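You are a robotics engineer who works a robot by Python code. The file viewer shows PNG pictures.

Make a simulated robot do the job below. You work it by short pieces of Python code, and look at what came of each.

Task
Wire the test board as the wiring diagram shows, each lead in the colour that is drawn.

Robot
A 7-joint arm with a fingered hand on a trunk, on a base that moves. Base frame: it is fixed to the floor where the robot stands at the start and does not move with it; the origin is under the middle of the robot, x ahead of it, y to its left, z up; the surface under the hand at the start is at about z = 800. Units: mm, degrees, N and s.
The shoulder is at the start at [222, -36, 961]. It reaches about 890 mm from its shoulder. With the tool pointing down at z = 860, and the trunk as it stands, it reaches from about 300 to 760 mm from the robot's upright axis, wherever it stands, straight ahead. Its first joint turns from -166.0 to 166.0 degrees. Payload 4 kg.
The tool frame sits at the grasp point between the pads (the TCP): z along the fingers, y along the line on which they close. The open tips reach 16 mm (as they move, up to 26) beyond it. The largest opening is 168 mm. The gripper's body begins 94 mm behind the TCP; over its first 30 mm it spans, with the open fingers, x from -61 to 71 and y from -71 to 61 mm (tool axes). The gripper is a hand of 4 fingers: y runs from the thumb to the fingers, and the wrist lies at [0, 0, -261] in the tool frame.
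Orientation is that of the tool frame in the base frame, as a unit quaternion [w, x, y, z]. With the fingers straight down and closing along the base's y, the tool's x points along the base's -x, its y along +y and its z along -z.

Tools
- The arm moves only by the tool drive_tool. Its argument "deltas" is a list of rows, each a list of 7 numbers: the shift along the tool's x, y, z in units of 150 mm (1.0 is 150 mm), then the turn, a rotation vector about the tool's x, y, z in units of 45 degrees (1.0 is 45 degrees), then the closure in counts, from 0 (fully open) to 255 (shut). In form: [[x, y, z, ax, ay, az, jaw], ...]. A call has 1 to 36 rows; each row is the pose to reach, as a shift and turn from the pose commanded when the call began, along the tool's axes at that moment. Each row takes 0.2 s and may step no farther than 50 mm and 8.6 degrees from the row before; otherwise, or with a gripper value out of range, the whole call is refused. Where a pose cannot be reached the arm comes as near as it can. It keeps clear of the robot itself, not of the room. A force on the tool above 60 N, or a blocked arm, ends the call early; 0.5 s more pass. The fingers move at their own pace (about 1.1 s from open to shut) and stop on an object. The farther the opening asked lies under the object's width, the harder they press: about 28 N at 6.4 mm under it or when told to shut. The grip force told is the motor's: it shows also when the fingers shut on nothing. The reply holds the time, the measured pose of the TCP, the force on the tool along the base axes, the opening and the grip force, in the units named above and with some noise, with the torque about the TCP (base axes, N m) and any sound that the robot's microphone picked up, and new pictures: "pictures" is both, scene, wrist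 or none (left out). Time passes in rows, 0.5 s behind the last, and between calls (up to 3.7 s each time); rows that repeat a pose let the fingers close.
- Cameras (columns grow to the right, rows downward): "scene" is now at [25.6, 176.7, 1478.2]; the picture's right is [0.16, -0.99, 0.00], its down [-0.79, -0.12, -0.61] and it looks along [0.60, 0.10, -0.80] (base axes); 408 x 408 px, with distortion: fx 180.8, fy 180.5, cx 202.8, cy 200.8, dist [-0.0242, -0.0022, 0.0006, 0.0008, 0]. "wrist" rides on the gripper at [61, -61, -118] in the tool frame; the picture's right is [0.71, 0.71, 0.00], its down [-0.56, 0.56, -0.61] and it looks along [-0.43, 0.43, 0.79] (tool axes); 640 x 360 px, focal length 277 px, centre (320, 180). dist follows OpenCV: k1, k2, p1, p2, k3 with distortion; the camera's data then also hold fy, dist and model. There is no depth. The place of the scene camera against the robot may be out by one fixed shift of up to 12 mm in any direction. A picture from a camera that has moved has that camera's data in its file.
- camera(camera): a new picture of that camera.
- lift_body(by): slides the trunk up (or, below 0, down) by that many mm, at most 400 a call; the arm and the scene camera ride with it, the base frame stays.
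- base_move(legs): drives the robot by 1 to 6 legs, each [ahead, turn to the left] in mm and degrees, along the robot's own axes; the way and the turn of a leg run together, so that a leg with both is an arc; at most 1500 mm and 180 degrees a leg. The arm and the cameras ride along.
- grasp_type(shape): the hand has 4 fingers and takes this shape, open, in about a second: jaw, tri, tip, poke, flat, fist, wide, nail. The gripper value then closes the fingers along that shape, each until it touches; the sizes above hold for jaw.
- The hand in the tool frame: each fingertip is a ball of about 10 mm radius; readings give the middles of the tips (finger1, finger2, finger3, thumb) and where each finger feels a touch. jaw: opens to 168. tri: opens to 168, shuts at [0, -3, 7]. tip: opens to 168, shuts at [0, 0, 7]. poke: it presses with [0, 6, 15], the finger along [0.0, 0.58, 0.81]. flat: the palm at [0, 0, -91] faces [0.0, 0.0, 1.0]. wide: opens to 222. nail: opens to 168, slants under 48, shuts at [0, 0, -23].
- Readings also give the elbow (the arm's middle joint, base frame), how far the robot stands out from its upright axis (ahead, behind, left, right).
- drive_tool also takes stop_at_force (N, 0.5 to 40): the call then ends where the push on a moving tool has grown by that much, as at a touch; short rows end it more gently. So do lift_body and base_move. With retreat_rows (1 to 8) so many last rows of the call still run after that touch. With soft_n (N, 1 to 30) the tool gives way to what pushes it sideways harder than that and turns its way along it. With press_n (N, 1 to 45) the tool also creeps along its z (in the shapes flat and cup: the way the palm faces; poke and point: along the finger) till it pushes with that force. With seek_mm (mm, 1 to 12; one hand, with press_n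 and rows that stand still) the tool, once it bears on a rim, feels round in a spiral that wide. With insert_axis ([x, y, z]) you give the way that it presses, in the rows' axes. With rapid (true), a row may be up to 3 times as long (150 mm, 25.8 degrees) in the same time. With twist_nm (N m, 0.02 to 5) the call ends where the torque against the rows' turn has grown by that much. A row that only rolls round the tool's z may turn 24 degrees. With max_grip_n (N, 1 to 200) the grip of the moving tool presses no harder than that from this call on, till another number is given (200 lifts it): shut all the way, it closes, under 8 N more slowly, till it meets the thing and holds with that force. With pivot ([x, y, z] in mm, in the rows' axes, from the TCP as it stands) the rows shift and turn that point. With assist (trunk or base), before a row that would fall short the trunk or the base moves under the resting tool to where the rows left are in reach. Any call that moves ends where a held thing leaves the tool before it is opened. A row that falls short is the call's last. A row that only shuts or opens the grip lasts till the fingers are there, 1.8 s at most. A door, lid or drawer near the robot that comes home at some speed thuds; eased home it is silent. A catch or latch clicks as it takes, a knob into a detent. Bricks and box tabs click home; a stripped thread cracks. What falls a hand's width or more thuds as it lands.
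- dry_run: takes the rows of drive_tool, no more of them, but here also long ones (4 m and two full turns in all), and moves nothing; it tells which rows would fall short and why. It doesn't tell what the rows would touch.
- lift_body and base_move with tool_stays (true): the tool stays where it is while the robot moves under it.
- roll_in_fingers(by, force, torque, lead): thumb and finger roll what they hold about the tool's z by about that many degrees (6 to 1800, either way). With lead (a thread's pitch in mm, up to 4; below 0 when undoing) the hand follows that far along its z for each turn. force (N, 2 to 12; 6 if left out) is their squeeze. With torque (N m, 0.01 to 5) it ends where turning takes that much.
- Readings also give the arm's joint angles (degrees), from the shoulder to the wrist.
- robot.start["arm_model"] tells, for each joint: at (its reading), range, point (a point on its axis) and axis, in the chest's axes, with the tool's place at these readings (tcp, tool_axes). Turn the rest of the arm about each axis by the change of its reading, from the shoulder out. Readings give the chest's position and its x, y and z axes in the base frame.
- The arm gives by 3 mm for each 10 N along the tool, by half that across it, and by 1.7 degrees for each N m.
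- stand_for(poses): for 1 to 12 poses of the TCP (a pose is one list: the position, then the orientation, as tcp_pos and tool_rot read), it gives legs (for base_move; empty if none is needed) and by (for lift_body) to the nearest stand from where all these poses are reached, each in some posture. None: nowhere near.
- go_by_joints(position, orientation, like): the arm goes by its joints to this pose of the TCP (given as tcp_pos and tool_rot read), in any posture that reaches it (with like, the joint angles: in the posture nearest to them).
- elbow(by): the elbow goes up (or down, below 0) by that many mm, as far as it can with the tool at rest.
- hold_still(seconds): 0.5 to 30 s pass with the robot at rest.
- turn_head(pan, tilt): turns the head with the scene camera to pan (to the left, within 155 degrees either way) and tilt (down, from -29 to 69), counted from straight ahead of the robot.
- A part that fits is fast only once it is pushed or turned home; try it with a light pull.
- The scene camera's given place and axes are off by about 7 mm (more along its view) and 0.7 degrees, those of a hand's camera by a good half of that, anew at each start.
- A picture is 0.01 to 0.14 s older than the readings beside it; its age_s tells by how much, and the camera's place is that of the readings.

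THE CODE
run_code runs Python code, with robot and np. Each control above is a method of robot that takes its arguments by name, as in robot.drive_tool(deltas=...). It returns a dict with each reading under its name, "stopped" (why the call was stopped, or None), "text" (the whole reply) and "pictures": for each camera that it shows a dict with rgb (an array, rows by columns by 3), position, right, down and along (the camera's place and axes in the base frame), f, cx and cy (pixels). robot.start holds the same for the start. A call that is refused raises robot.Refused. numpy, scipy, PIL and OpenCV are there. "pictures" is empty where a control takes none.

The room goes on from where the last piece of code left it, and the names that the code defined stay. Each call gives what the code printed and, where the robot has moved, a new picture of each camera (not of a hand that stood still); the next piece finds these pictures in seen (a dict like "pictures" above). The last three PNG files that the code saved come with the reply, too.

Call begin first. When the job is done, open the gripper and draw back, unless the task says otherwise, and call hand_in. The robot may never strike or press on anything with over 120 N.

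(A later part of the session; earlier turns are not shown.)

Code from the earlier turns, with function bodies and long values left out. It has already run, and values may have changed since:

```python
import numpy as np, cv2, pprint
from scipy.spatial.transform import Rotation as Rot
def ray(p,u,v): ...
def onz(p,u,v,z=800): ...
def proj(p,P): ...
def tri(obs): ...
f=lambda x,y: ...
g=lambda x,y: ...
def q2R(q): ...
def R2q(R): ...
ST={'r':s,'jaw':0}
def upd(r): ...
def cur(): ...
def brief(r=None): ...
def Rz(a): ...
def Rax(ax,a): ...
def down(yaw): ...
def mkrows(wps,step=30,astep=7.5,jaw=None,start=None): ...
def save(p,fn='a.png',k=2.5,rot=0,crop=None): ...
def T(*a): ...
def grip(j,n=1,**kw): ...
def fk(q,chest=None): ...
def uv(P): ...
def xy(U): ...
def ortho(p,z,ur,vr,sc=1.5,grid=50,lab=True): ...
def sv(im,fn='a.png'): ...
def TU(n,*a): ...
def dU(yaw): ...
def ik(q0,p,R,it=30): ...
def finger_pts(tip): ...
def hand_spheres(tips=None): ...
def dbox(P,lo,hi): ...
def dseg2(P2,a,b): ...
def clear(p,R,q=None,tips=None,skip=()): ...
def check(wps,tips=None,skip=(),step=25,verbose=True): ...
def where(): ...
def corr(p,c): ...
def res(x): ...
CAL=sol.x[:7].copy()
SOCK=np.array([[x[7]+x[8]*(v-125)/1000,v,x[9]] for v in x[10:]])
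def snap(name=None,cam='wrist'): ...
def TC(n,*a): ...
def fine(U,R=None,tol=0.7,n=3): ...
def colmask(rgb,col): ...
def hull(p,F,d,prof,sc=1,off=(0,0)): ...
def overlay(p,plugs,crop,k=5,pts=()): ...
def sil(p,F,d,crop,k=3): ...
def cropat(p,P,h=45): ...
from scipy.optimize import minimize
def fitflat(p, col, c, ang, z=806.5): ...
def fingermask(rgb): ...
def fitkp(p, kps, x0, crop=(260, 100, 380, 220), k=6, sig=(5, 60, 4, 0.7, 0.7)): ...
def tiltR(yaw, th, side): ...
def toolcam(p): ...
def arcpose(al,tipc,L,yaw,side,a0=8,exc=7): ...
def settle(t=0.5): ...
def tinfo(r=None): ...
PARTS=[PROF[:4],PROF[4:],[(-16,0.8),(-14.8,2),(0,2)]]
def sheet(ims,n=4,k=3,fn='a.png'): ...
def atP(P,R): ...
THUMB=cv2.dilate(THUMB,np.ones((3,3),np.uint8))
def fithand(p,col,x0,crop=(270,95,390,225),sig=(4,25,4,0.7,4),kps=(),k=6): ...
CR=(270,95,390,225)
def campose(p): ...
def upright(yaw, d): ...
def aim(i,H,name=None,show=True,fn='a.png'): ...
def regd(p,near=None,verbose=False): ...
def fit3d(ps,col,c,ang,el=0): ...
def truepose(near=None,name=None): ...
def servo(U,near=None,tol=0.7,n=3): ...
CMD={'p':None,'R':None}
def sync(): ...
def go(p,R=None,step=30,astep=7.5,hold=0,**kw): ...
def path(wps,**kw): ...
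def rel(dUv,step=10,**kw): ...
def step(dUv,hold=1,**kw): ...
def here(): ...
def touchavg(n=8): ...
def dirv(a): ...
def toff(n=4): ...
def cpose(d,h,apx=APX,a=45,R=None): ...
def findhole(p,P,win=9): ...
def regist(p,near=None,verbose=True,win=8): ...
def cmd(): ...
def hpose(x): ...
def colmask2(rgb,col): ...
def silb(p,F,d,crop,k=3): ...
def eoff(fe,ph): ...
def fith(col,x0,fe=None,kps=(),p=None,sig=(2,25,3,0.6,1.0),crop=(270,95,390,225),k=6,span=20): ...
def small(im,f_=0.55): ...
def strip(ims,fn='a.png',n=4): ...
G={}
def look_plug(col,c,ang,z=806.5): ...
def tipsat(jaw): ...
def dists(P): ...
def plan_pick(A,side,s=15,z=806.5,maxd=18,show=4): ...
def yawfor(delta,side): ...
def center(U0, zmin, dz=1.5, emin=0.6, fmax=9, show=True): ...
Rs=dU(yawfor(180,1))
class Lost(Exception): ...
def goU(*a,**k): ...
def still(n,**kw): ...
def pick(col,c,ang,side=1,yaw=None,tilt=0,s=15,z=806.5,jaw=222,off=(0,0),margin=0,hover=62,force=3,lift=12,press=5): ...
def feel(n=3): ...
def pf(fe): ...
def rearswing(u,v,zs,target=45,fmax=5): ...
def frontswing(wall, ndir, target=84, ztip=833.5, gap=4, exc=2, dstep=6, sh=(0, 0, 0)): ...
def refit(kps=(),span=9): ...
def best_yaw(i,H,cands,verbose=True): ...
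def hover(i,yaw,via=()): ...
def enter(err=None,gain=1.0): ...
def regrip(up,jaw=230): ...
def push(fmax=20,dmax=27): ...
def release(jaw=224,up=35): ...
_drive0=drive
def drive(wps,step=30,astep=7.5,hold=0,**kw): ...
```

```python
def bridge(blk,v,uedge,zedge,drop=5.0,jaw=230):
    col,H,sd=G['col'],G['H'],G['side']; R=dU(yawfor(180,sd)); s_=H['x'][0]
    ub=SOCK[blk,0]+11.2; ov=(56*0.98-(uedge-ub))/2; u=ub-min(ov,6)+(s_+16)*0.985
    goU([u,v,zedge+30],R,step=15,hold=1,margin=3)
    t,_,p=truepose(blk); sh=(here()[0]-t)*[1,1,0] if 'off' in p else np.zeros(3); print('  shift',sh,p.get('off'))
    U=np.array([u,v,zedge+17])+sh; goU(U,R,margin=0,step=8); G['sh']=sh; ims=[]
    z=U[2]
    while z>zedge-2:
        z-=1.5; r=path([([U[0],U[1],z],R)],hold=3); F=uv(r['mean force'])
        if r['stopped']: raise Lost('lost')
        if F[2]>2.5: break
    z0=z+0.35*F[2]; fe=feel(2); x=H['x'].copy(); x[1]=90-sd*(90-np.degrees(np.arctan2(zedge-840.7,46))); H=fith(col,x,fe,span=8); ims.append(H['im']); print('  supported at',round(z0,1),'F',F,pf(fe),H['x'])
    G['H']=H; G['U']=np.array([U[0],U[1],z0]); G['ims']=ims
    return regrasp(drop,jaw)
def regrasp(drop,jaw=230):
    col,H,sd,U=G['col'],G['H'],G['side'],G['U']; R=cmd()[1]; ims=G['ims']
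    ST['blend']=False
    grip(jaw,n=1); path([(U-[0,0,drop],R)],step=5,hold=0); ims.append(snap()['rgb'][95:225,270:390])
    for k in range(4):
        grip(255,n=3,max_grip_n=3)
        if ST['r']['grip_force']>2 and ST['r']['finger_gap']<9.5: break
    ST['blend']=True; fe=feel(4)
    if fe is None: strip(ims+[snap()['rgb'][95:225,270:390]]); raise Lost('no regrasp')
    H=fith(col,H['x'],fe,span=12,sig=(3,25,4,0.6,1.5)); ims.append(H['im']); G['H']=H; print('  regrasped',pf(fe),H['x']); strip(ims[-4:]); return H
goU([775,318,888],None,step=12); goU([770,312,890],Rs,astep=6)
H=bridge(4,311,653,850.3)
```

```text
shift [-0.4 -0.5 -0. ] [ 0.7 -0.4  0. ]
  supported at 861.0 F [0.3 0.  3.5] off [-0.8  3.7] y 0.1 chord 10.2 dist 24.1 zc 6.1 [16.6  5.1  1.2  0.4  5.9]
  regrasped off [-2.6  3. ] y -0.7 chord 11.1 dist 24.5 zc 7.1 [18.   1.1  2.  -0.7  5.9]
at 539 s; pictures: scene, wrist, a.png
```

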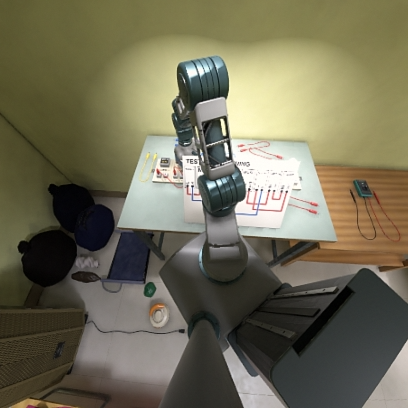

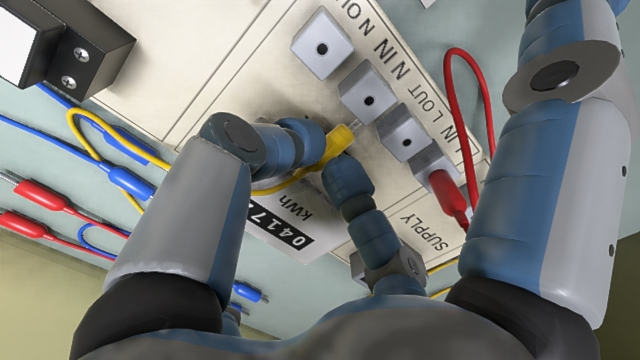

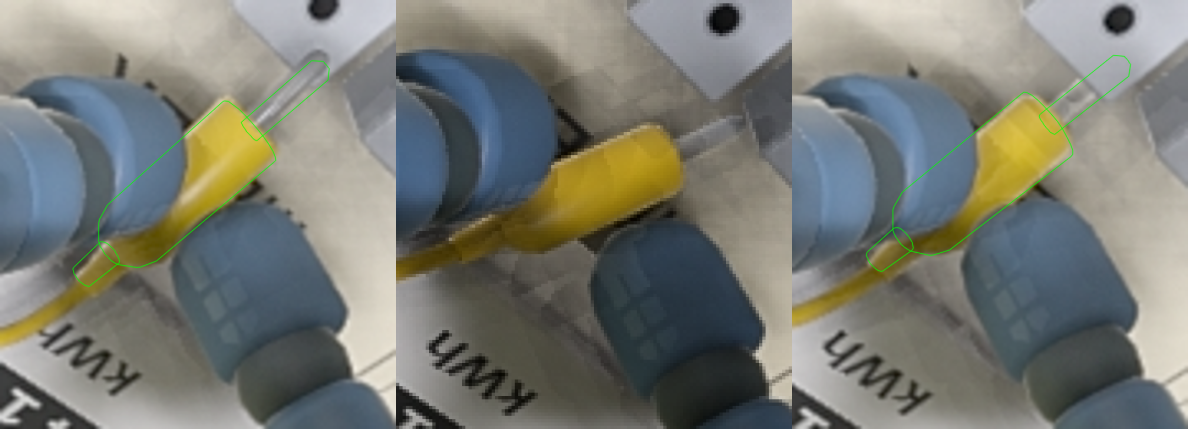

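```python
fe=feel(3); p=snap('h12'); H=fith('y',[18,40,8,0,6],fe,p=p,span=15,sig=(4,25,10,0.6,1.5)); print(H['x'],pf(fe),uv(ST['r']['mean force']))
t,R,q=truepose(4); print('tip',t+uv(R@H['tip']),'relief end',t+uv(R@(H['F']-40*H['d'])),'tcp',t)
sv(np.hstack([H['im'],overlay(toolcam(p),[],CR,k=6)]))
```

```text
[22.1 32.8 16.  -0.3  8. ] off [-2.8  3.3] y -0.1 chord 10.4 dist 24.9 zc 7.1 [-0.9 -0.4 -0. ]
tip [608.3 321.2 822.2] relief end [653.7 305.7 851.2] tcp [634.9 311.  855.6]
at 540 s; pictures: scene, wrist, a.png
```

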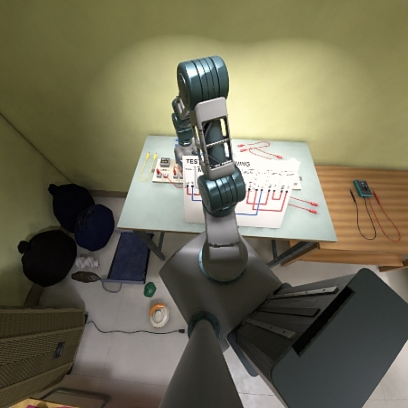

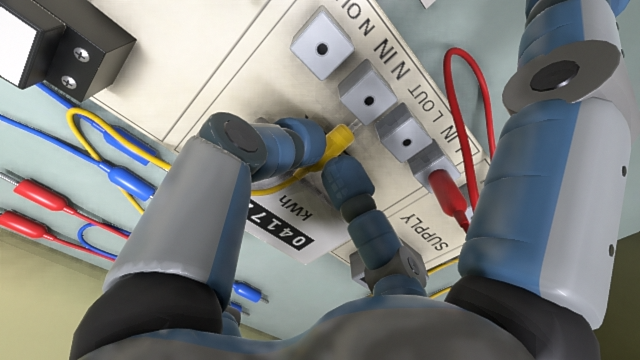

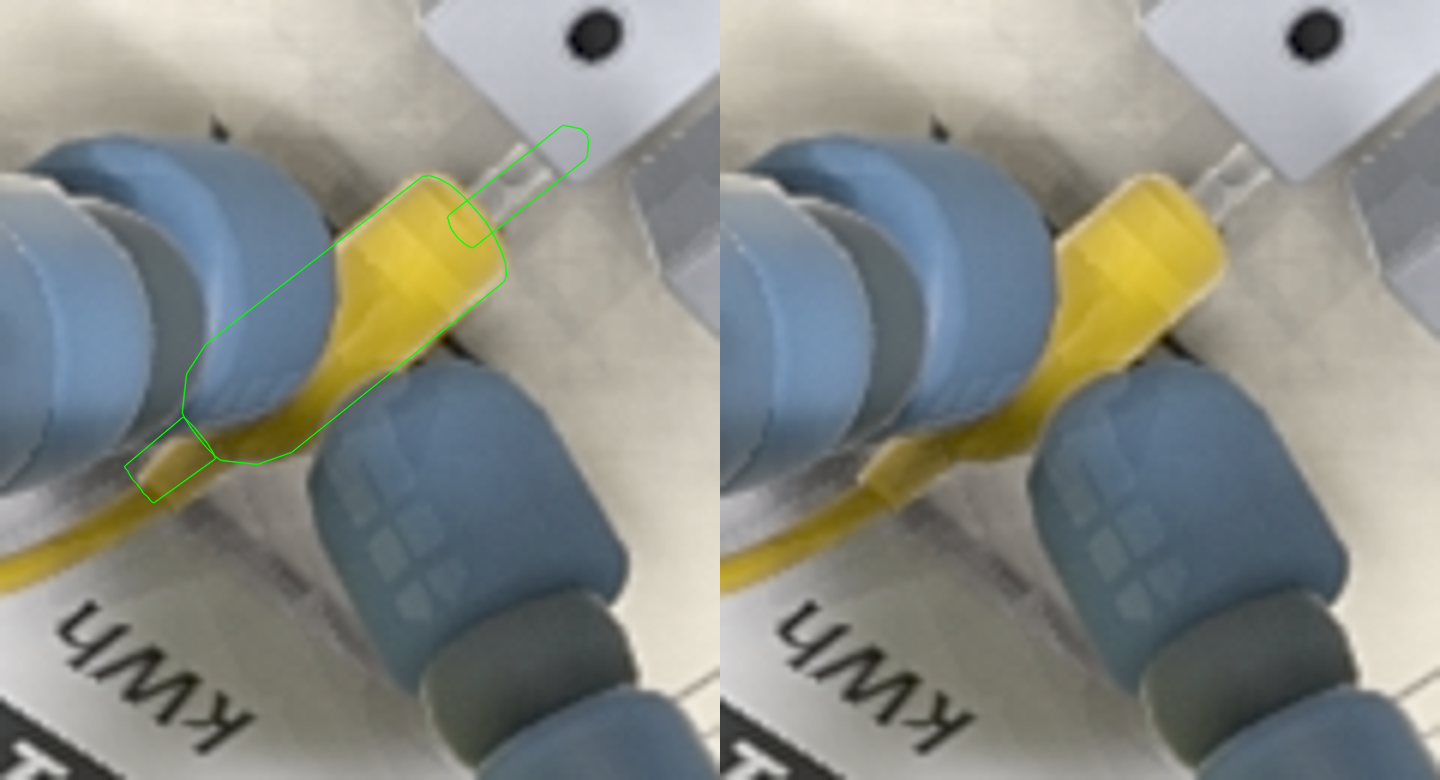

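```python
p=snap('now'); save(p,'a.png',k=2); s_=snap('sc','scene'); save(s_,'b.png',k=2.5)
where(); tinfo(); print(H['x'])
```

```text
t 539.6 U [635.6 309.7 856. ] yaw -0.1 zaxis [ -0.4  -0.1 -57.3] F [-0.3 -0.4  0.7] gap 4.2 gf 2.8 J [31.8, -19.0, 23.0, 122.8, -0.1, 34.4, -63.6] trunk 0.0 [(7.2, 'meter', 'f1'), (17.1, 'socks', 'f3')]
  gap 4.2 gf 2.8 tips [-0.2, 11.9, 7.2] [0.3, -13.0, 7.0] idle [111.8, -0.1, -2.9] touch [None, [-1.2, 4.8, 12.0], None, [-4.9, -5.1, 8.5]] meanF [-0.89, -0.41, -0.02]
[22.1 32.8 16.  -0.3  8. ]
at 540 s; pictures: a.png, b.png
```

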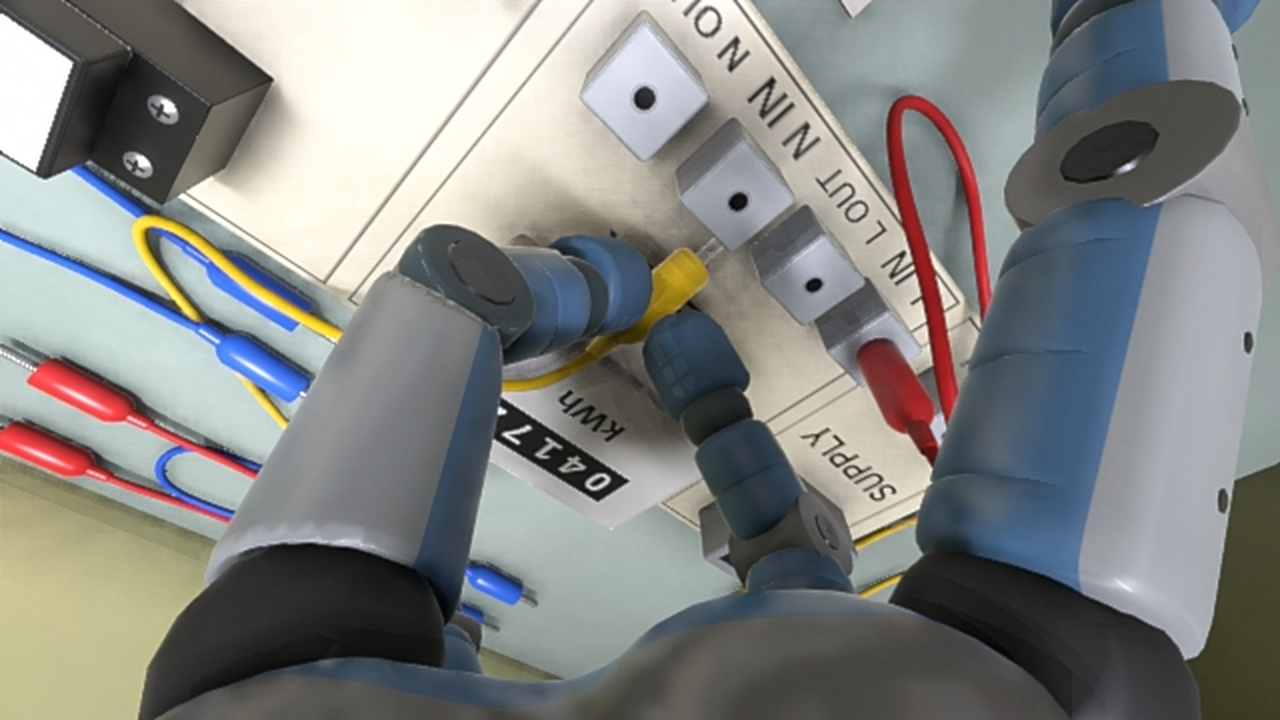

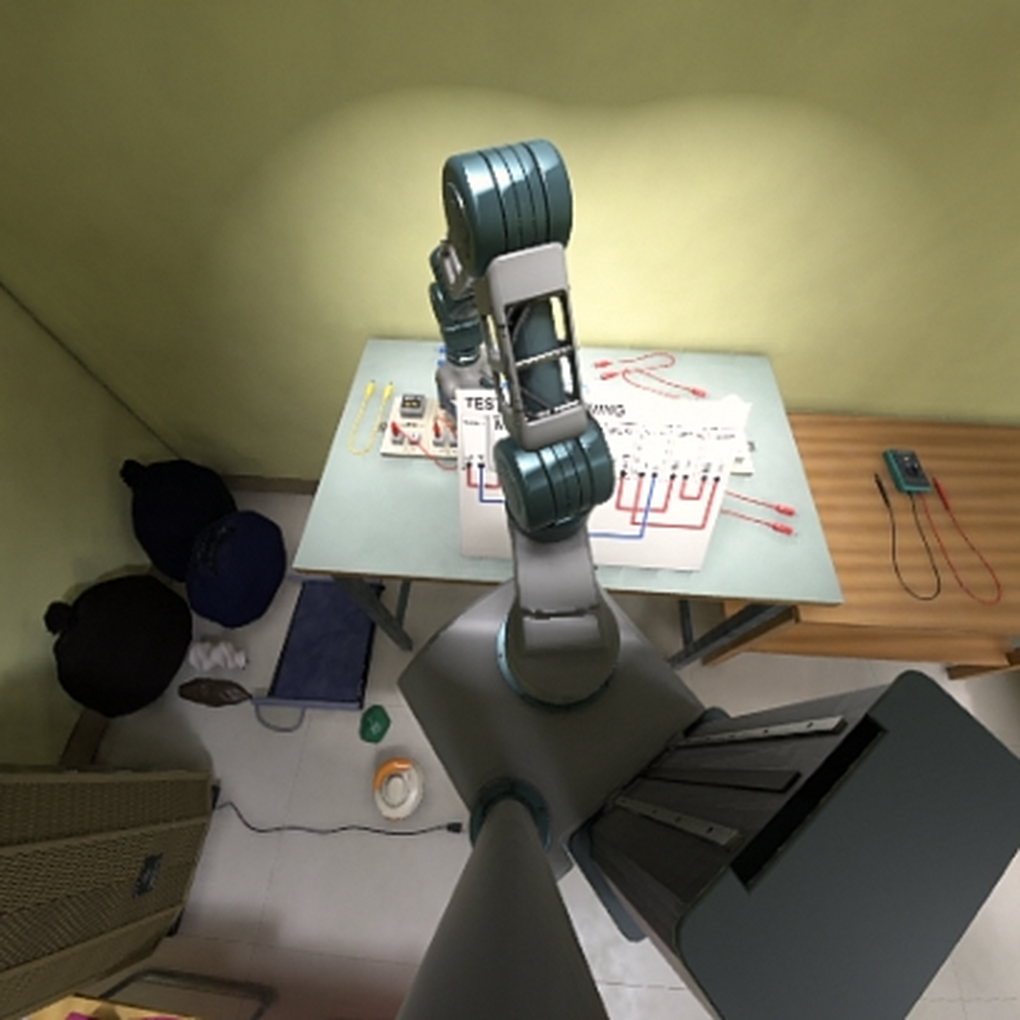

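```python
import time
sync(); U0,R0=here(); print(U0)
R1=dU(-11); U1=U0+[0.8,2.0,-9.3]
print(clear(xy(U1),R1,tips=tipsat(230))[:3])
ST['blend']=False
grip(230,n=1); im0=snap()['rgb'][95:225,270:390]
path([(U1,R1)],step=4,astep=4,hold=1); tinfo(); im1=snap()['rgb'][95:225,270:390]
for k in range(4):
    grip(255,n=3,max_grip_n=3)
    if ST['r']['grip_force']>2 and ST['r']['finger_gap']<9.5: break
ST['blend']=True; fe=feel(4); print(pf(fe)); tinfo()
H=fith('y',[16,40,8,0,0],fe,span=12,sig=(4,25,6,0.6,1.5)); print(H['x']); strip([im0,im1,H['im']]); where()
```

```text
[635.6 309.7 856. ]
[(1.8, 'meter', 'f1'), (13.7, 'socks', 'f3'), (14.7, 'board', 'f1')]
  gap 16.2 gf 0.1 tips [-0.1, 18.7, 7.1] [-0.4, -17.9, 7.2] idle [124.0, 0.2, -12.4] touch None meanF None
off [ 1.  -2.1] y 0.9 chord 13.5 dist 27.8 zc 7.4
  gap 9.1 gf 2.9 tips [-0.8, 14.5, 7.2] [-0.2, -13.3, 7.6] idle [115.6, -0.8, -6.2] touch [None, [1.6, 7.6, 5.6], None, [0.0, -6.4, 4.2]] meanF [0.05, 0.31, -0.12]
[17.4 36.3 18.6  1.4 -3. ]
t 545.1 U [636.4 312.8 845. ] yaw -10.4 zaxis [  0.1  -0.  -57.3] F [-0.6 -0.3 -0.2] gap 9.1 gf 2.9 J [30.1, -16.9, 24.6, 123.2, 0.1, 32.2, -53.7] trunk 0.0 [(1.4, 'meter', 'f1'), (12.4, 'board', 'f3')]
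at 545 s; pictures: scene, wrist, a.png
```

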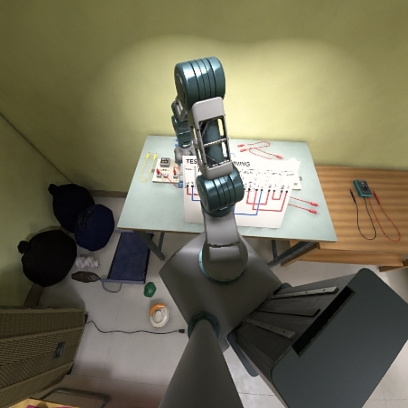

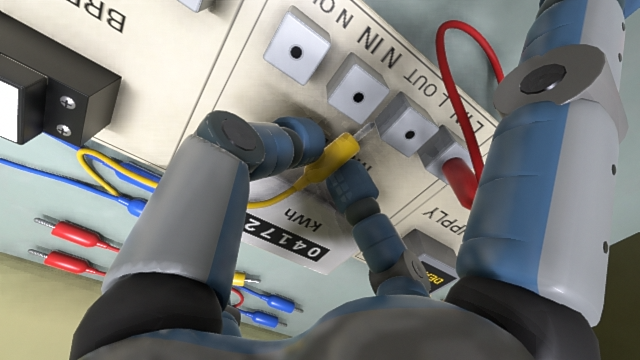

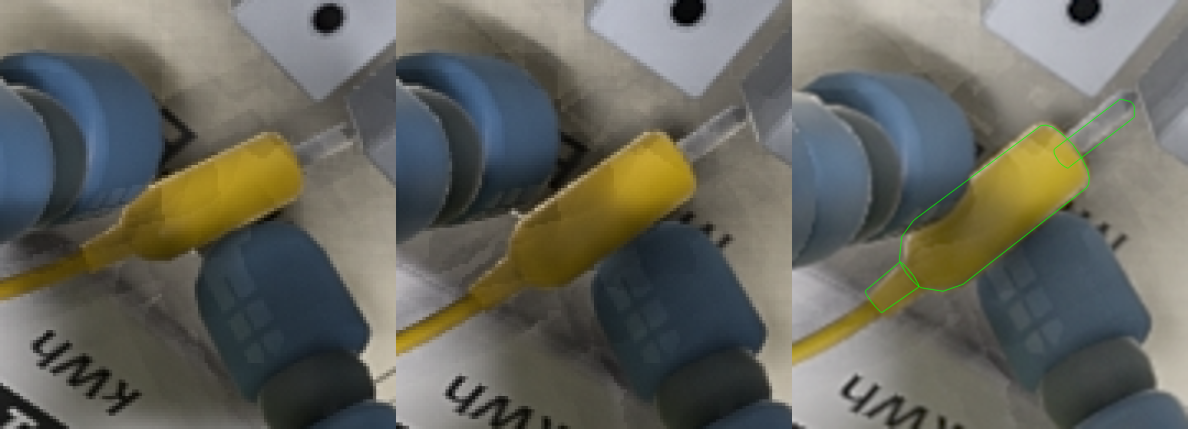

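```python
U0,R0=here(); R1=dU(-21); U1=U0+[-2.3,1.3,1.2]
print(clear(xy(U1),R1,tips=tipsat(230))[:3])
ST['blend']=False
grip(230,n=1); im0=snap()['rgb'][95:225,270:390]
path([(U1,R1)],step=4,astep=4,hold=1); tinfo(); im1=snap()['rgb'][95:225,270:390]
for k in range(4):
    grip(255,n=3,max_grip_n=3)
    if ST['r']['grip_force']>2 and ST['r']['finger_gap']<9.5: break
ST['blend']=True; fe=feel(4); print(pf(fe)); tinfo()
H=fith('y',[16,36,8,0,0],fe,span=12,sig=(4,25,6,0.6,1.5)); print(H['x']); strip([im0,im1,H['im']]); where(); G['H']=H
t,R,p=truepose(4); print('tip',t+uv(R@H['tip']),'relief',t+uv(R@(H['F']-40*H['d'])))
```

```text
[(-0.1, 'meter', 'f1'), (8.5, 'socks', 'f3'), (15.9, 'board', 'f1')]
  gap 14.8 gf 0.0 tips [0.2, 18.1, 7.0] [0.0, -18.5, 7.1] idle [124.5, 0.3, -12.2] touch None meanF None
off [-0.2  0.2] y -0.6 chord 12.7 dist 28.8 zc 6.6
  gap 10.1 gf 3.3 tips [-0.7, 13.6, 7.5] [0.3, -15.2, 5.7] idle [117.2, -0.6, -6.2] touch [None, [0.6, 6.0, 7.0], None, [-0.8, -7.2, 6.4]] meanF [-0.4, 0.04, -0.42]
[15.5 43.9 12.3 -0.2 -0. ]
t 552.3 U [633.4 314.  847.7] yaw -20.8 zaxis [  0.1  -0.  -57.3] F [ 0.2 -0.4  0.5] gap 10.1 gf 3.3 J [28.4, -14.8, 23.8, 124.1, 0.1, 32.0, -43.7] trunk 0.0 [(1.1, 'meter', 'f1'), (8.4, 'socks', 'f3')]
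tip [614.2 328.3 820.4] relief [646.8 303.1 858.3]
at 552 s; pictures: scene, wrist, a.png
```

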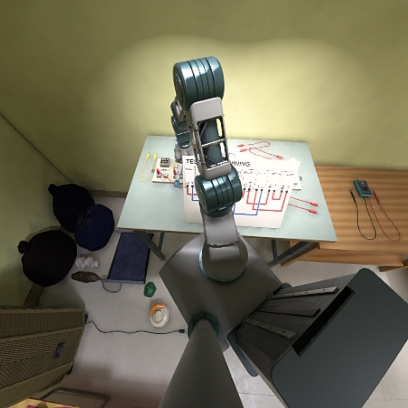

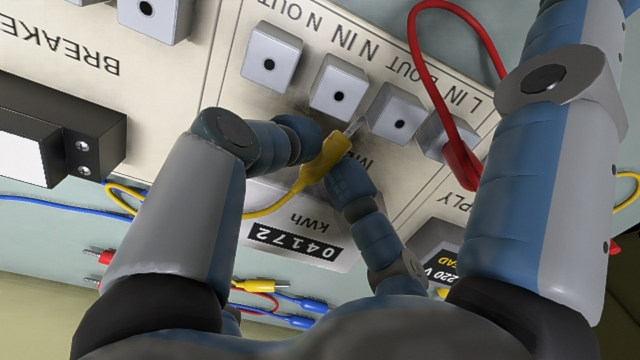

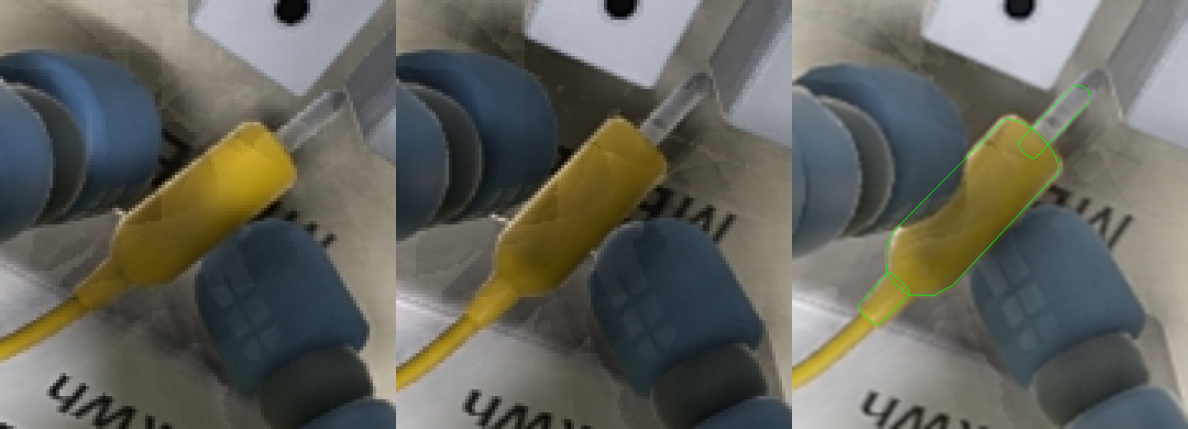

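```python
rel([0,0,8],step=3,hold=1); rel([0,0,20],step=5,hold=1); H=refit()
goU([640,309,878],dU(0),step=10,hold=1,margin=3); H=refit(); sv(H['im'],'b.png')
H=frontswing((SOCK[4,0]+11.2,SOCK[4,1]),180,target=86); H=refit(); where()
```

```text
refit [15.8 46.  14.2 -0.2 -0.1] tip [21.5  7.6 29. ] off [0.2 0.2] y -0.7 chord 12.8 dist 28.4 zc 7.1
  refit [15.7 44.9 15.  -0.1 -0.2] tip [21.8  8.1 28.4] off [-0.   0.4] y -0.6 chord 12.2 dist 28.4 zc 7.1
  a 50.9 0 F [-0.2  0.2 -0.2] off [ 0.3 -0.1] y -0.4 chord 12.9 dist 28.2 zc 6.9 x [15.5 46.7 15.3 -0.  -0.7]
  a 56.9 0 F [-0.1 -0.2 -0.2] off [0.1 0.2] y -0.6 chord 13.4 dist 28.2 zc 6.9 x [15.5 47.4 15.7 -0.1 -0.9]
  a 62.9 0 F [ 0.5  0.  -0. ] off [-0.2 -0.1] y -0.6 chord 12.8 dist 28.2 zc 6.9 x [15.4 47.7 16.2 -0.1 -1. ]
  a 68.9 0 F [-0.2  0.1  0.3] off [-0.1  0.5] y -0.6 chord 13.2 dist 28.2 zc 6.9 x [15.6 48.7 16.2 -0.  -0.7]
  a 74.9 0 F [-0.2 -0.2 -0.1] off [0.1 0.2] y -0.6 chord 13.2 dist 28.2 zc 6.9 x [15.5 48.4 16.4 -0.1 -0.9]
  a 80.9 0 F [ 0.1  0.2 -0.3] off [0. 0.] y -0.4 chord 13.5 dist 28.2 zc 6.9 x [15.5 47.7 16.5  0.  -1. ]
  a 86 0 F [-0.2  0.1 -0.2] off [-0.1  0.1] y -0.7 chord 12.9 dist 28.2 zc 6.9 x [15.5 48.  16.5 -0.1 -1.1]
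  a 86 1.3 F [-0.3  0.1  0.3] off [0.3 0.2] y -0.6 chord 13.6 dist 28.2 zc 6.9 x [15.4 48.2 16.7 -0.1 -1.3]
  a 86 2.6 F [ 0.4  0.4 -0.4] off [-0.3  0.1] y -0.2 chord 13.4 dist 28.2 zc 6.9 x [15.6 47.2 16.4  0.1 -0.7]
  a 86 3.9000000000000004 F [-0.3  0.2 -0.1] off [0.3 0.1] y -0.3 chord 13.0 dist 28.2 zc 6.9 x [15.6 47.2 16.3  0.  -0.9]
  a 86 5.2 F [-0.  -0.3  0. ] off [ 0.2 -0.1] y -0.3 chord 13.4 dist 28.2 zc 6.9 x [15.5 47.4 16.5 -0.  -1. ]
  a 86 6.5 F [ 0.1 -0.1  0. ] off [-0.1  0.1] y -0.6 chord 12.8 dist 28.2 zc 6.9 x [15.5 48.5 16.3 -0.  -1. ]
  refit [15.7 49.3 16.6  0.1 -0.6] tip [20.3  9.1 29.6] off [-0.1  0.3] y -0.4 chord 12.4 dist 28.2 zc 6.9
t 577.4 U [607.7 298.6 888.2] yaw -0.2 zaxis [ -0.4   0.3 -57.3] F [-1.  -0.1  0.3] gap 10.1 gf 3.4 J [32.4, -19.5, 13.0, 129.3, -0.6, 38.0, -63.2] trunk 0.0 [(29.1, 'card', 'cam'), (29.8, 'socks', 'f1')]
at 577 s; pictures: scene, wrist, b.png, a.png
```

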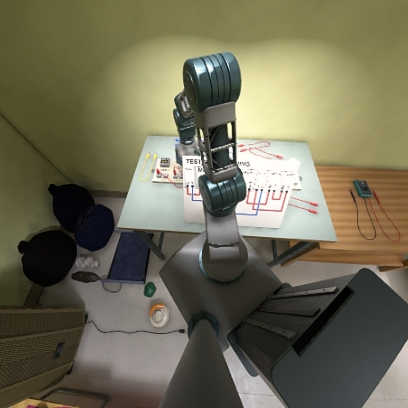

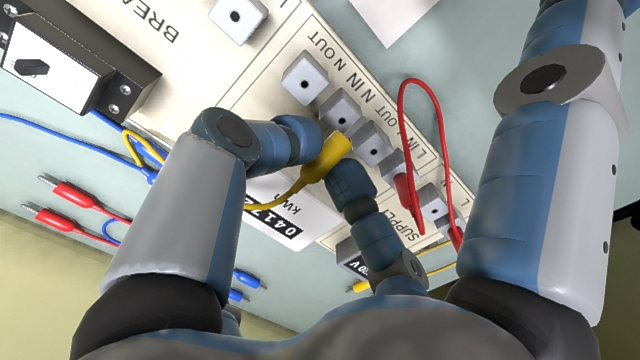

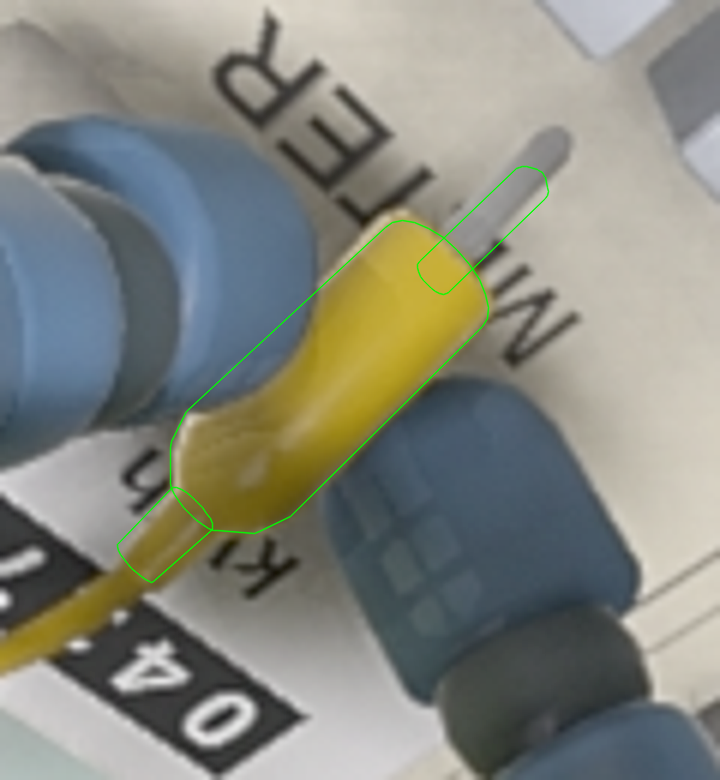

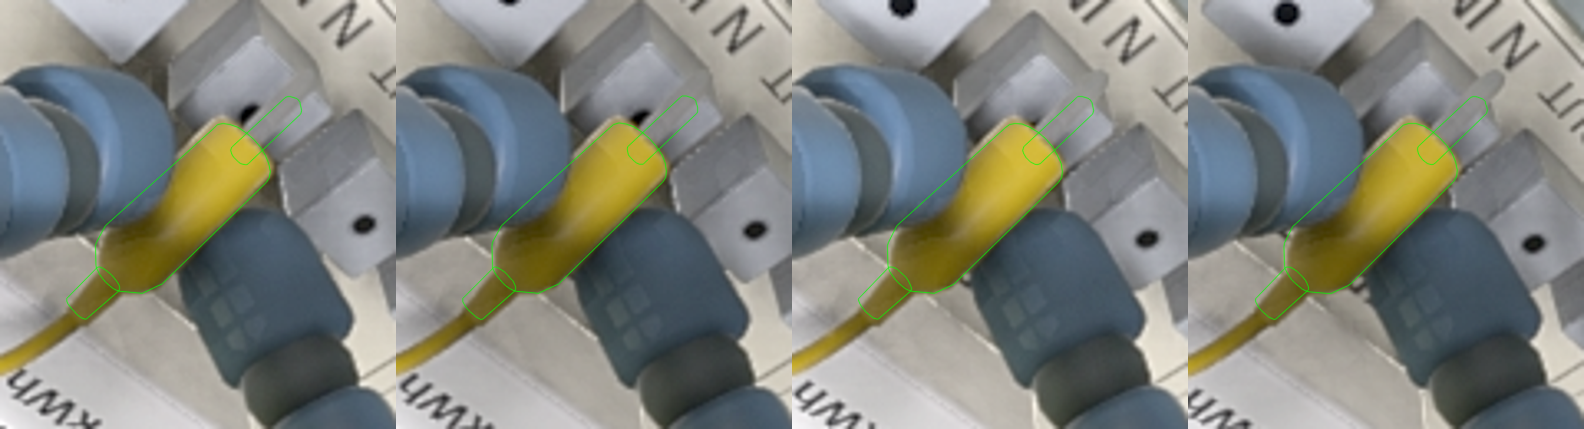

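```python
p=H['p']; CR=(270,95,390,225)
M=colmask2(p['rgb'],'y')[95:225,270:390]
im=cv2.resize(p['rgb'][95:225,270:390],None,fx=6,fy=6,interpolation=cv2.INTER_CUBIC)
sv(np.hstack([im,cv2.resize(np.dstack([M*255]*3).astype(np.uint8),None,fx=6,fy=6)]),'a.png')
```

```text
at 577 s; pictures: a.png
```

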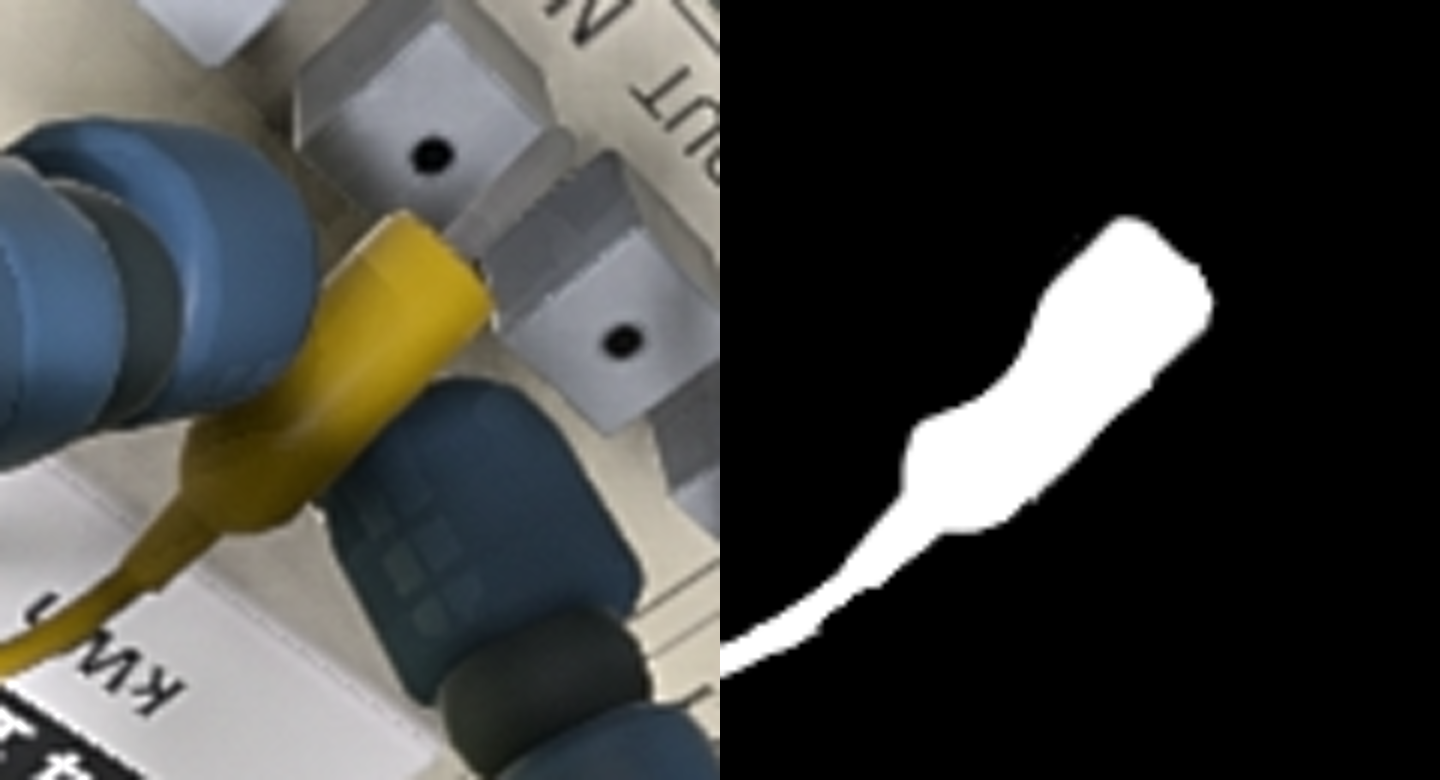

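```python
print(PARTS, CAL)
fe=feel(1); ims=[]
for x0,kp in [([16,25,2,0,0],()),([16,35,6,0,0],()),([16,30,2,0,0],[(-16,566,130)])]:
    h=fith('y',x0,fe,kps=kp,p=p,sig=(4,40,10,0.6,1.5),span=4); print(h['x'],h['tip']); ims.append(h['im'])
sv(np.hstack(ims),'a.png')
```

```text
[[(0, 6.5), (27, 6.5), (30, 5.5), (32.5, 3.0)], [(33, 2.5), (40, 2.2)], [(-16, 0.8), (-14.8, 2), (0, 2)]] [-2.1  0.8  0.5 -0.7  0.  -0.1  0. ]
[16.3 19.4  4.1  0.2 -0.2] [30.4  2.5 17.5]
[15.8 29.1  9.3  0.3  0.2] [27.3  5.4 22.4]
[15.9 26.   5.   0.3  0.1] [28.5  3.1 21. ]
at 577 s; pictures: none, as the robot has not moved
```

```python
sv(np.hstack(ims),'c.png')
```

```text
at 577 s; pictures: none, as the robot has not moved
```

View c.png

```text
The path c.png is not an absolute path, it should start with `/`. Maybe you meant /c.png?
```

```python
import os; print(os.getcwd(), os.listdir('.')); print([i.shape for i in ims])
sv(cv2.resize(np.hstack(ims),None,fx=0.7,fy=0.7,interpolation=cv2.INTER_AREA),'a.png')
```

```text
/workdir/runs/start0 ['now.json', '.link', '.new', 'a.png', '.mark', 'c.png', '.shown', 'printed.txt', 'pics', 'b.png']
[(780, 720, 3), (780, 720, 3), (780, 720, 3)]
at 577 s; pictures: a.png
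```

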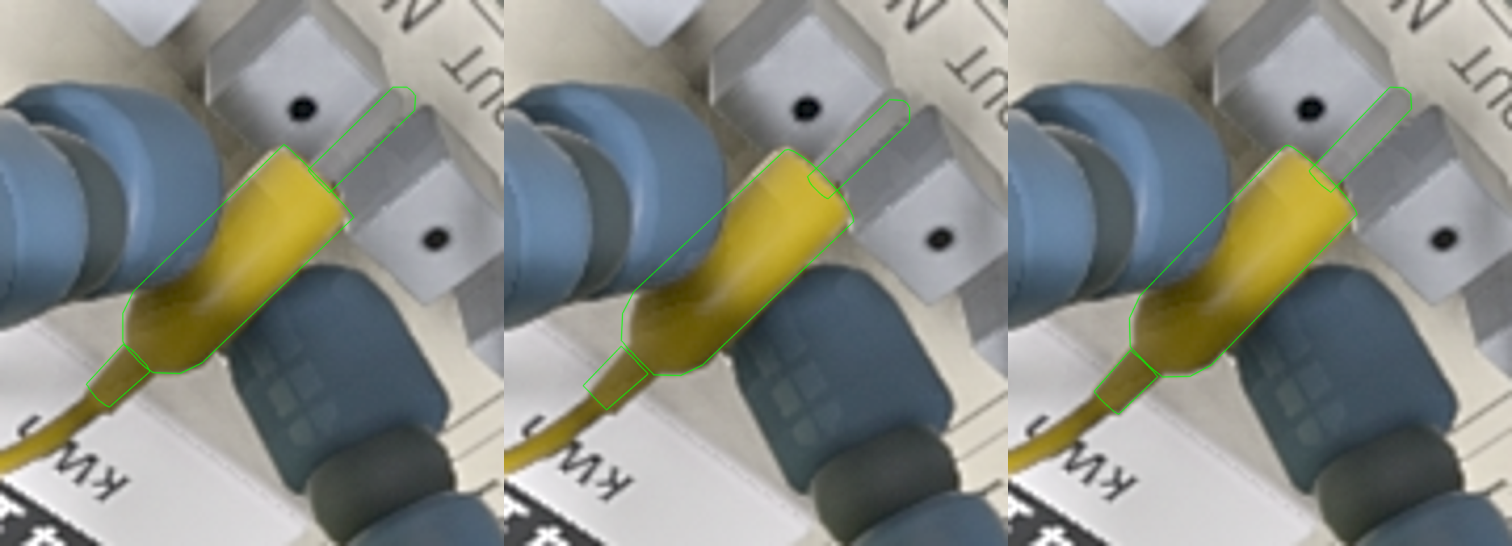

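```python
def colmask2(rgb,col):
    f_=rgb.astype(float); R_,G_,B_=f_[...,0],f_[...,1],f_[...,2]
    if col=='r': return np.clip(((R_-G_)/(R_+10)-0.06)/0.22,0,1)
    if col=='y': return np.clip(((R_-B_)/(R_+10)-0.34)/0.3,0,1)*(G_>0.45*R_)
    if col=='b': return np.clip(((B_-np.maximum(R_,G_))/(B_+10)-0.30)/0.14,0,1)
from scipy.ndimage import map_coordinates
def pinscore(q,F,d,gx,gy):
    a=proj(q,np.array([F+2.5*d,F+14*d,F+16*d])); t=a[1]-a[0]; L=np.linalg.norm(t)
    if L<3: return 0.
    t/=L; n=np.array([-t[1],t[0]]); w=2*q['f']/((F+10*d-q['position'])@q['along'])
    f_=np.linspace(0,1,8)[:,None]; c=a[0]+(a[1]-a[0])*f_; an=np.radians([-55,-28,0,28,55])[:,None]; nn=np.cos(an)*t+np.sin(an)*n
    P=np.vstack([c+w*n,c-w*n,a[1]+w*nn]); N=np.vstack([np.tile(n,(16,1)),nn]); co=(P[:,::-1]-0.5).T
    g_=np.abs(map_coordinates(gx,co,order=1)*N[:,0]+map_coordinates(gy,co,order=1)*N[:,1])
    return float(np.tanh(g_/10)@np.r_[np.ones(16),2.5*np.ones(5)])
def fith(col,x0,fe=None,kps=(),p=None,sig=(2,25,3,0.6,1.0),crop=(270,95,390,225),k=6,span=20,gam=0.):
    p=snap('last') if p is None else p
    q=toolcam(p); sl=np.s_[crop[1]:crop[3],crop[0]:crop[2]]; x0=np.array(x0,float); TM=THUMB
    if gam is not None: x0[2]=gam
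    if fe is not None:
        x0[3]=fe['y']; sh=proj(q,[0,fe['thumb'][1],7.])[0]-proj(q,[0,-12.5,7.])[0]
        TM=cv2.warpAffine(THUMB,np.float32([[1,0,round(sh[0])],[0,1,round(sh[1])]]),(640,360))
    M=colmask2(p['rgb'],col); Mo=cv2.morphologyEx(np.maximum(M,TM).astype(np.float32),cv2.MORPH_OPEN,cv2.getStructuringElement(cv2.MORPH_ELLIPSE,(15,15)))
    Wt=(np.minimum(M,Mo)-(1-M)*1.0-0.25*(M-np.minimum(M,Mo)))[sl]*(1-TM[sl])
    gr=cv2.GaussianBlur(p['rgb'].astype(np.float32).mean(2),(0,0),0.7); gy,gx=np.gradient(gr)
    sc=np.array([1,3,2,0.7,1])
    def cost(y):
        x=y*sc; F,d=hpose(x); xp=x0.copy()
        if fe is not None: xp[4]=eoff(fe,x[1])
        c=-(silb(q,F,d,crop)*Wt).sum()+5*(((x-xp)/sig)**2).sum()-2.5*pinscore(q,F,d,gx,gy)
        for s_,a,b in kps: c+=10*((proj(q,F-s_*d)[0]-(np.array([a,b])/k+crop[:2]))**2).sum()
        return c
    st=sorted((np.array([x0[0]+a,x0[1]+b,x0[2],x0[3],x0[4] if fe is None else eoff(fe,x0[1]+b)])/sc for a in (-2,0,2) for b in np.linspace(-span,span,9)),key=cost)[:3]
    rs=[minimize(cost,y0,method='Nelder-Mead',options=dict(initial_simplex=np.vstack([y0,y0+1.2*np.eye(5)]),xatol=0.05,fatol=0.1)) for y0 in st]
    y0=min(rs,key=lambda r:r.fun).x; y0=minimize(cost,y0,method='Nelder-Mead',options=dict(initial_simplex=np.vstack([y0,y0+0.8*np.eye(5)]),xatol=0.05,fatol=0.1)).x
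    x=y0*sc; F,d=hpose(x)
    return dict(x=x,F=F,d=d,tip=F+16*d,im=overlay(q,[(F,d)],crop,k=k),p=p)
H=fith('y',[16,40,0,0,0],fe,p=p,span=20); print(H['x']); G['H']=H
if abs(H['x'][1]-24)<7:
    goU([642,306,885],dU(0),step=15,margin=3)
    H=frontswing((SOCK[4,0]+11.2,SOCK[4,1]),180,target=86,ztip=831); H=refit(); where(); sv(H['im'],'b.png')
```

```text
[16.2 16.9  2.1  0.3  0.4]
at 577 s; pictures: none, as the robot has not moved
```

```python
x=np.array([16,21,3,0.3,0.2]); F,d=hpose(x); G['H']=dict(x=x,F=F,d=d,tip=F+16*d)
goU([642,306,885],dU(0),step=15,margin=3)
H=frontswing((SOCK[4,0]+11.2,SOCK[4,1]),180,target=86,ztip=831); H=refit(); where(); sv(H['im'],'b.png')
```

```text
Traceback (most recent call last):
  File "code95", line 3, in <module>
    H=frontswing((SOCK[4,0]+11.2,SOCK[4,1]),180,target=86,ztip=831); H=refit(); where(); sv(H['im'],'b.png')
  File "code73", line 6, in frontswing
    goU(U-gap*n+[0,0,20],R,margin=2,step=15); goU(U-gap*n,R,margin=1,step=8)
                                              ~~~^^^^^^^^^^^^^^^^^^^^^^^^^^^
  File "code65", line 4, in goU
    r=_goU0(*a,**k)
  File "code15", line 63, in goU
    if d<margin or e>3: raise RuntimeError(f'unsafe {w[:3]} ik {e}')
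                        ^^^^^^^^^^^^^^^^^^^^^^^^^^^^^^^^^^^^^^^^^^^^
RuntimeError: unsafe [(-1.2, 'meter', 'f1'), (16.3, 'board', 'f1'), (24.0, 'socks', 'f3')] ik 0.02012927768296911
at 579 s; pictures: scene, wrist
```

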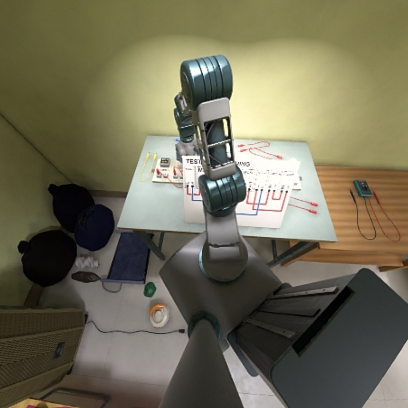

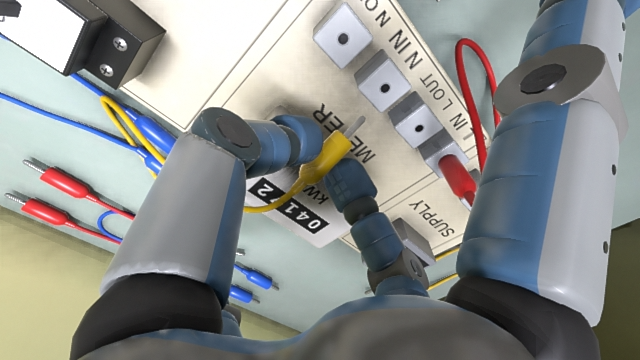

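```python
where()
goU([638,321,870],dU(0),step=10,margin=2,hold=1)
H=rearswing(638,321,[860,857,854,851,848.5,846],target=48); where()
```

```text
t 579.1 U [643.3 303.  870.3] yaw -0.1 zaxis [  0.1   0.2 -57.3] F [-0.1 -0.1  0.5] gap 10.1 gf 3.4 J [32.4, -17.9, 21.3, 121.8, -0.3, 36.7, -64.9] trunk 0.0 [(5.7, 'meter', 'f1'), (31.0, 'socks', 'f1')]
  z 860 F [-0.2 -0.  -0.5] off [0.1 0.4] y -0.2 chord 13.6 dist 28.2 zc 6.9 x [15.7 13.3  0.3  0.3  0.4]
  z 857 F [ 0.5  0.1 -0.1] off [-0.1 -0. ] y -0.5 chord 13.2 dist 28.2 zc 6.9 x [15.4  7.6 -3.1 -0.  -0.1]
  z 854 F [-0.1 -0.1  1.2] off [0.1 0.2] y -0.5 chord 12.7 dist 28.2 zc 6.9 x [15.9 29.3  1.6  0.2  0.2]
  z 851 F [-0.8 -0.1  0.2] off [0.2 0. ] y -0.3 chord 13.2 dist 28.2 zc 6.9 x [16.1 26.1 -0.   0.1 -0. ]
  z 848.5 F [-0.9  0.4  0.1] off [-0.  -0.2] y -0.1 chord 13.5 dist 28.2 zc 6.9 x [16.  29.2  0.2  0.2  0.3]
  z 846 F [-0.5 -0.4  1.6] off [ 0.7 -0.4] y -0.8 chord 12.8 dist 28.0 zc 6.2 x [15.3 32.9  0.4 -0.3 -0.8]
t 589.5 U [638.1 320.9 846.3] yaw 0.1 zaxis [  0.1  -0.  -57.3] F [-0.2  0.3  1.7] gap 10.5 gf 2.6 J [30.4, -18.3, 25.5, 121.5, 0.0, 32.9, -63.0] trunk 0.0 [(5.1, 'meter', 'f3'), (15.0, 'board', 'f3')]
at 590 s; pictures: scene, wrist, a.png
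```

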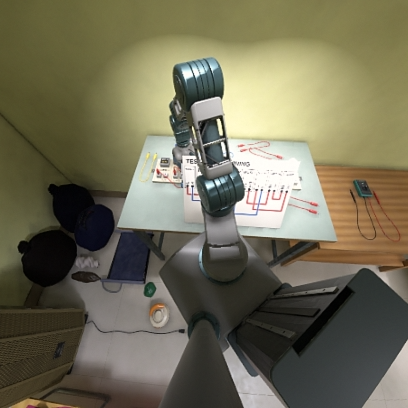

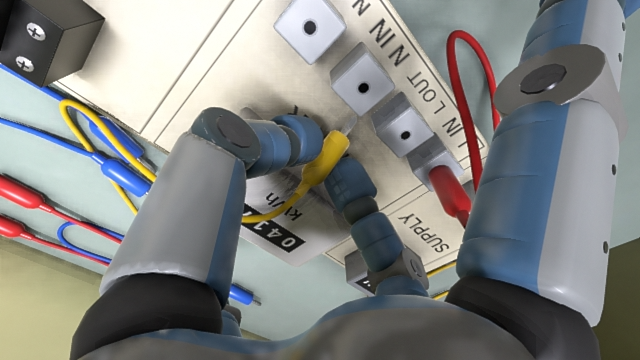

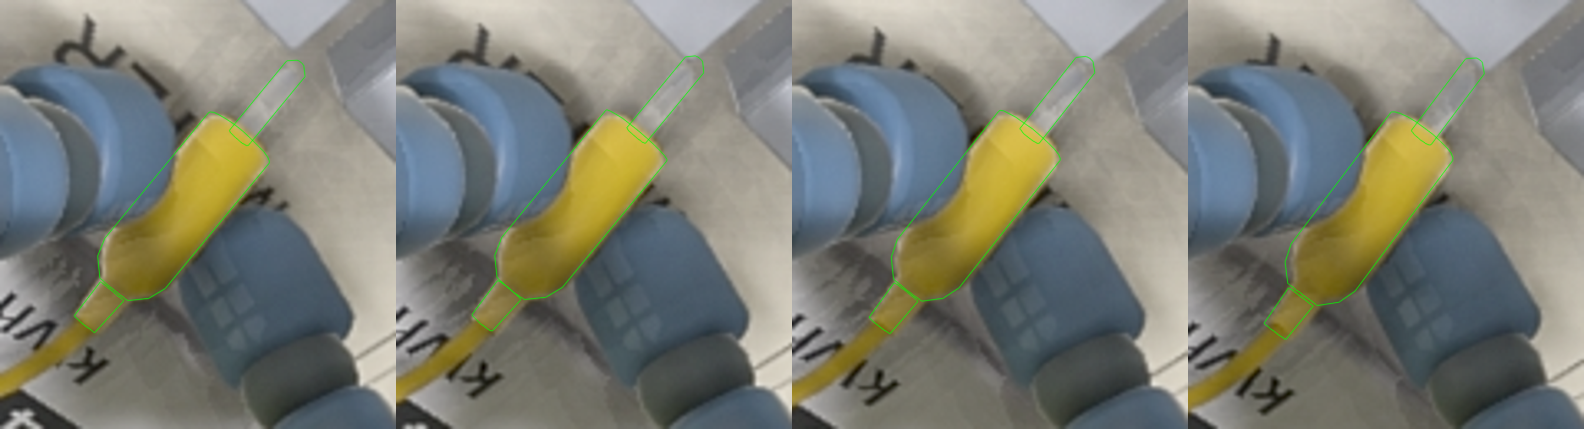

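```python
rel([0,0,24],step=6,hold=1); H=refit()
H=frontswing((SOCK[4,0]+11.2,SOCK[4,1]),180,target=86,ztip=832,gap=2); H=refit(); where(); sv(H['im'],'b.png')
```

```text
refit [16.2 25.  -0.  -0.2 -0.7] tip [29.4 -0.2 19.9] off [ 0.2 -0.3] y -0.6 chord 13.5 dist 27.9 zc 6.5
  a 31.0 0 F [-0.3  0.1 -0.8] off [ 0.  -0.8] y -0.3 chord 13.4 dist 25.5 zc 6.7 x [15.9 42.8  1.9  0.3 -0.5]
  a 37.0 0 F [-0.4 -0.3 -0.1] off [-0.  -1.1] y -0.7 chord 13.0 dist 25.5 zc 6.7 x [15.8 42.1  2.1 -0.  -1.3]
  a 43.0 0 F [-0.1 -0.1 -0.3] off [ 0.2 -1.2] y -0.5 chord 12.9 dist 25.5 zc 6.3 x [15.7 41.2  1.6 -0.1 -1.2]
  a 49.0 0 F [ 0.6 -0.5 -0.3] off [-0.2 -0.9] y -0.1 chord 12.9 dist 25.5 zc 6.0 x [16.2 53.3  3.7  0.3 -0.1]
  a 55.0 0 F [ 0.7 -0.3 -0.3] off [ 0.1 -0.5] y -0.1 chord 13.5 dist 25.5 zc 6.0 x [16.6 60.   3.8  0.5  0.1]
  a 61.0 0 F [ 0.5 -0.3 -0.6] off [ 0.2 -0.3] y -1.2 chord 11.7 dist 25.5 zc 6.0 x [15.8 65.7  4.1 -0.4 -1. ]
  a 67.0 0 F [ 0.7 -0.1 -0.5] off [ 0.3 -0.1] y -1.0 chord 11.9 dist 25.5 zc 6.0 x [15.3 74.9  1.9 -0.8 -0.7]
  a 73.0 0 F [ 0.6  0.2 -0.3] off [-0.1 -0.3] y -1.0 chord 12.1 dist 25.5 zc 6.0 x [15.2 80.2  4.  -0.7 -0.5]
  a 77.0 0 F [ 0.3  0.1 -0.4] off [-0.1 -0.5] y -1.2 chord 11.8 dist 25.5 zc 6.0 x [15.4 85.1  2.  -1.  -0.2]
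  refit [15.7 74.   4.8 -0.1 -0.4] tip [ 9.1  2.5 37.2] off [-0.2 -0.5] y -0.5 chord 11.4 dist 25.5 zc 6.0
t 608.3 U [622.1 305.2 887.9] yaw -0.3 zaxis [  0.    0.1 -57.3] F [ 0.3  0.6 -0.3] gap 8.7 gf 2.8 J [31.4, -18.7, 15.0, 126.3, 0.0, 38.6, -63.2] trunk 0.0 [(32.8, 'socks', 'f1'), (34.2, 'meter', 'f3')]
at 608 s; pictures: scene, wrist, a.png, b.png
```

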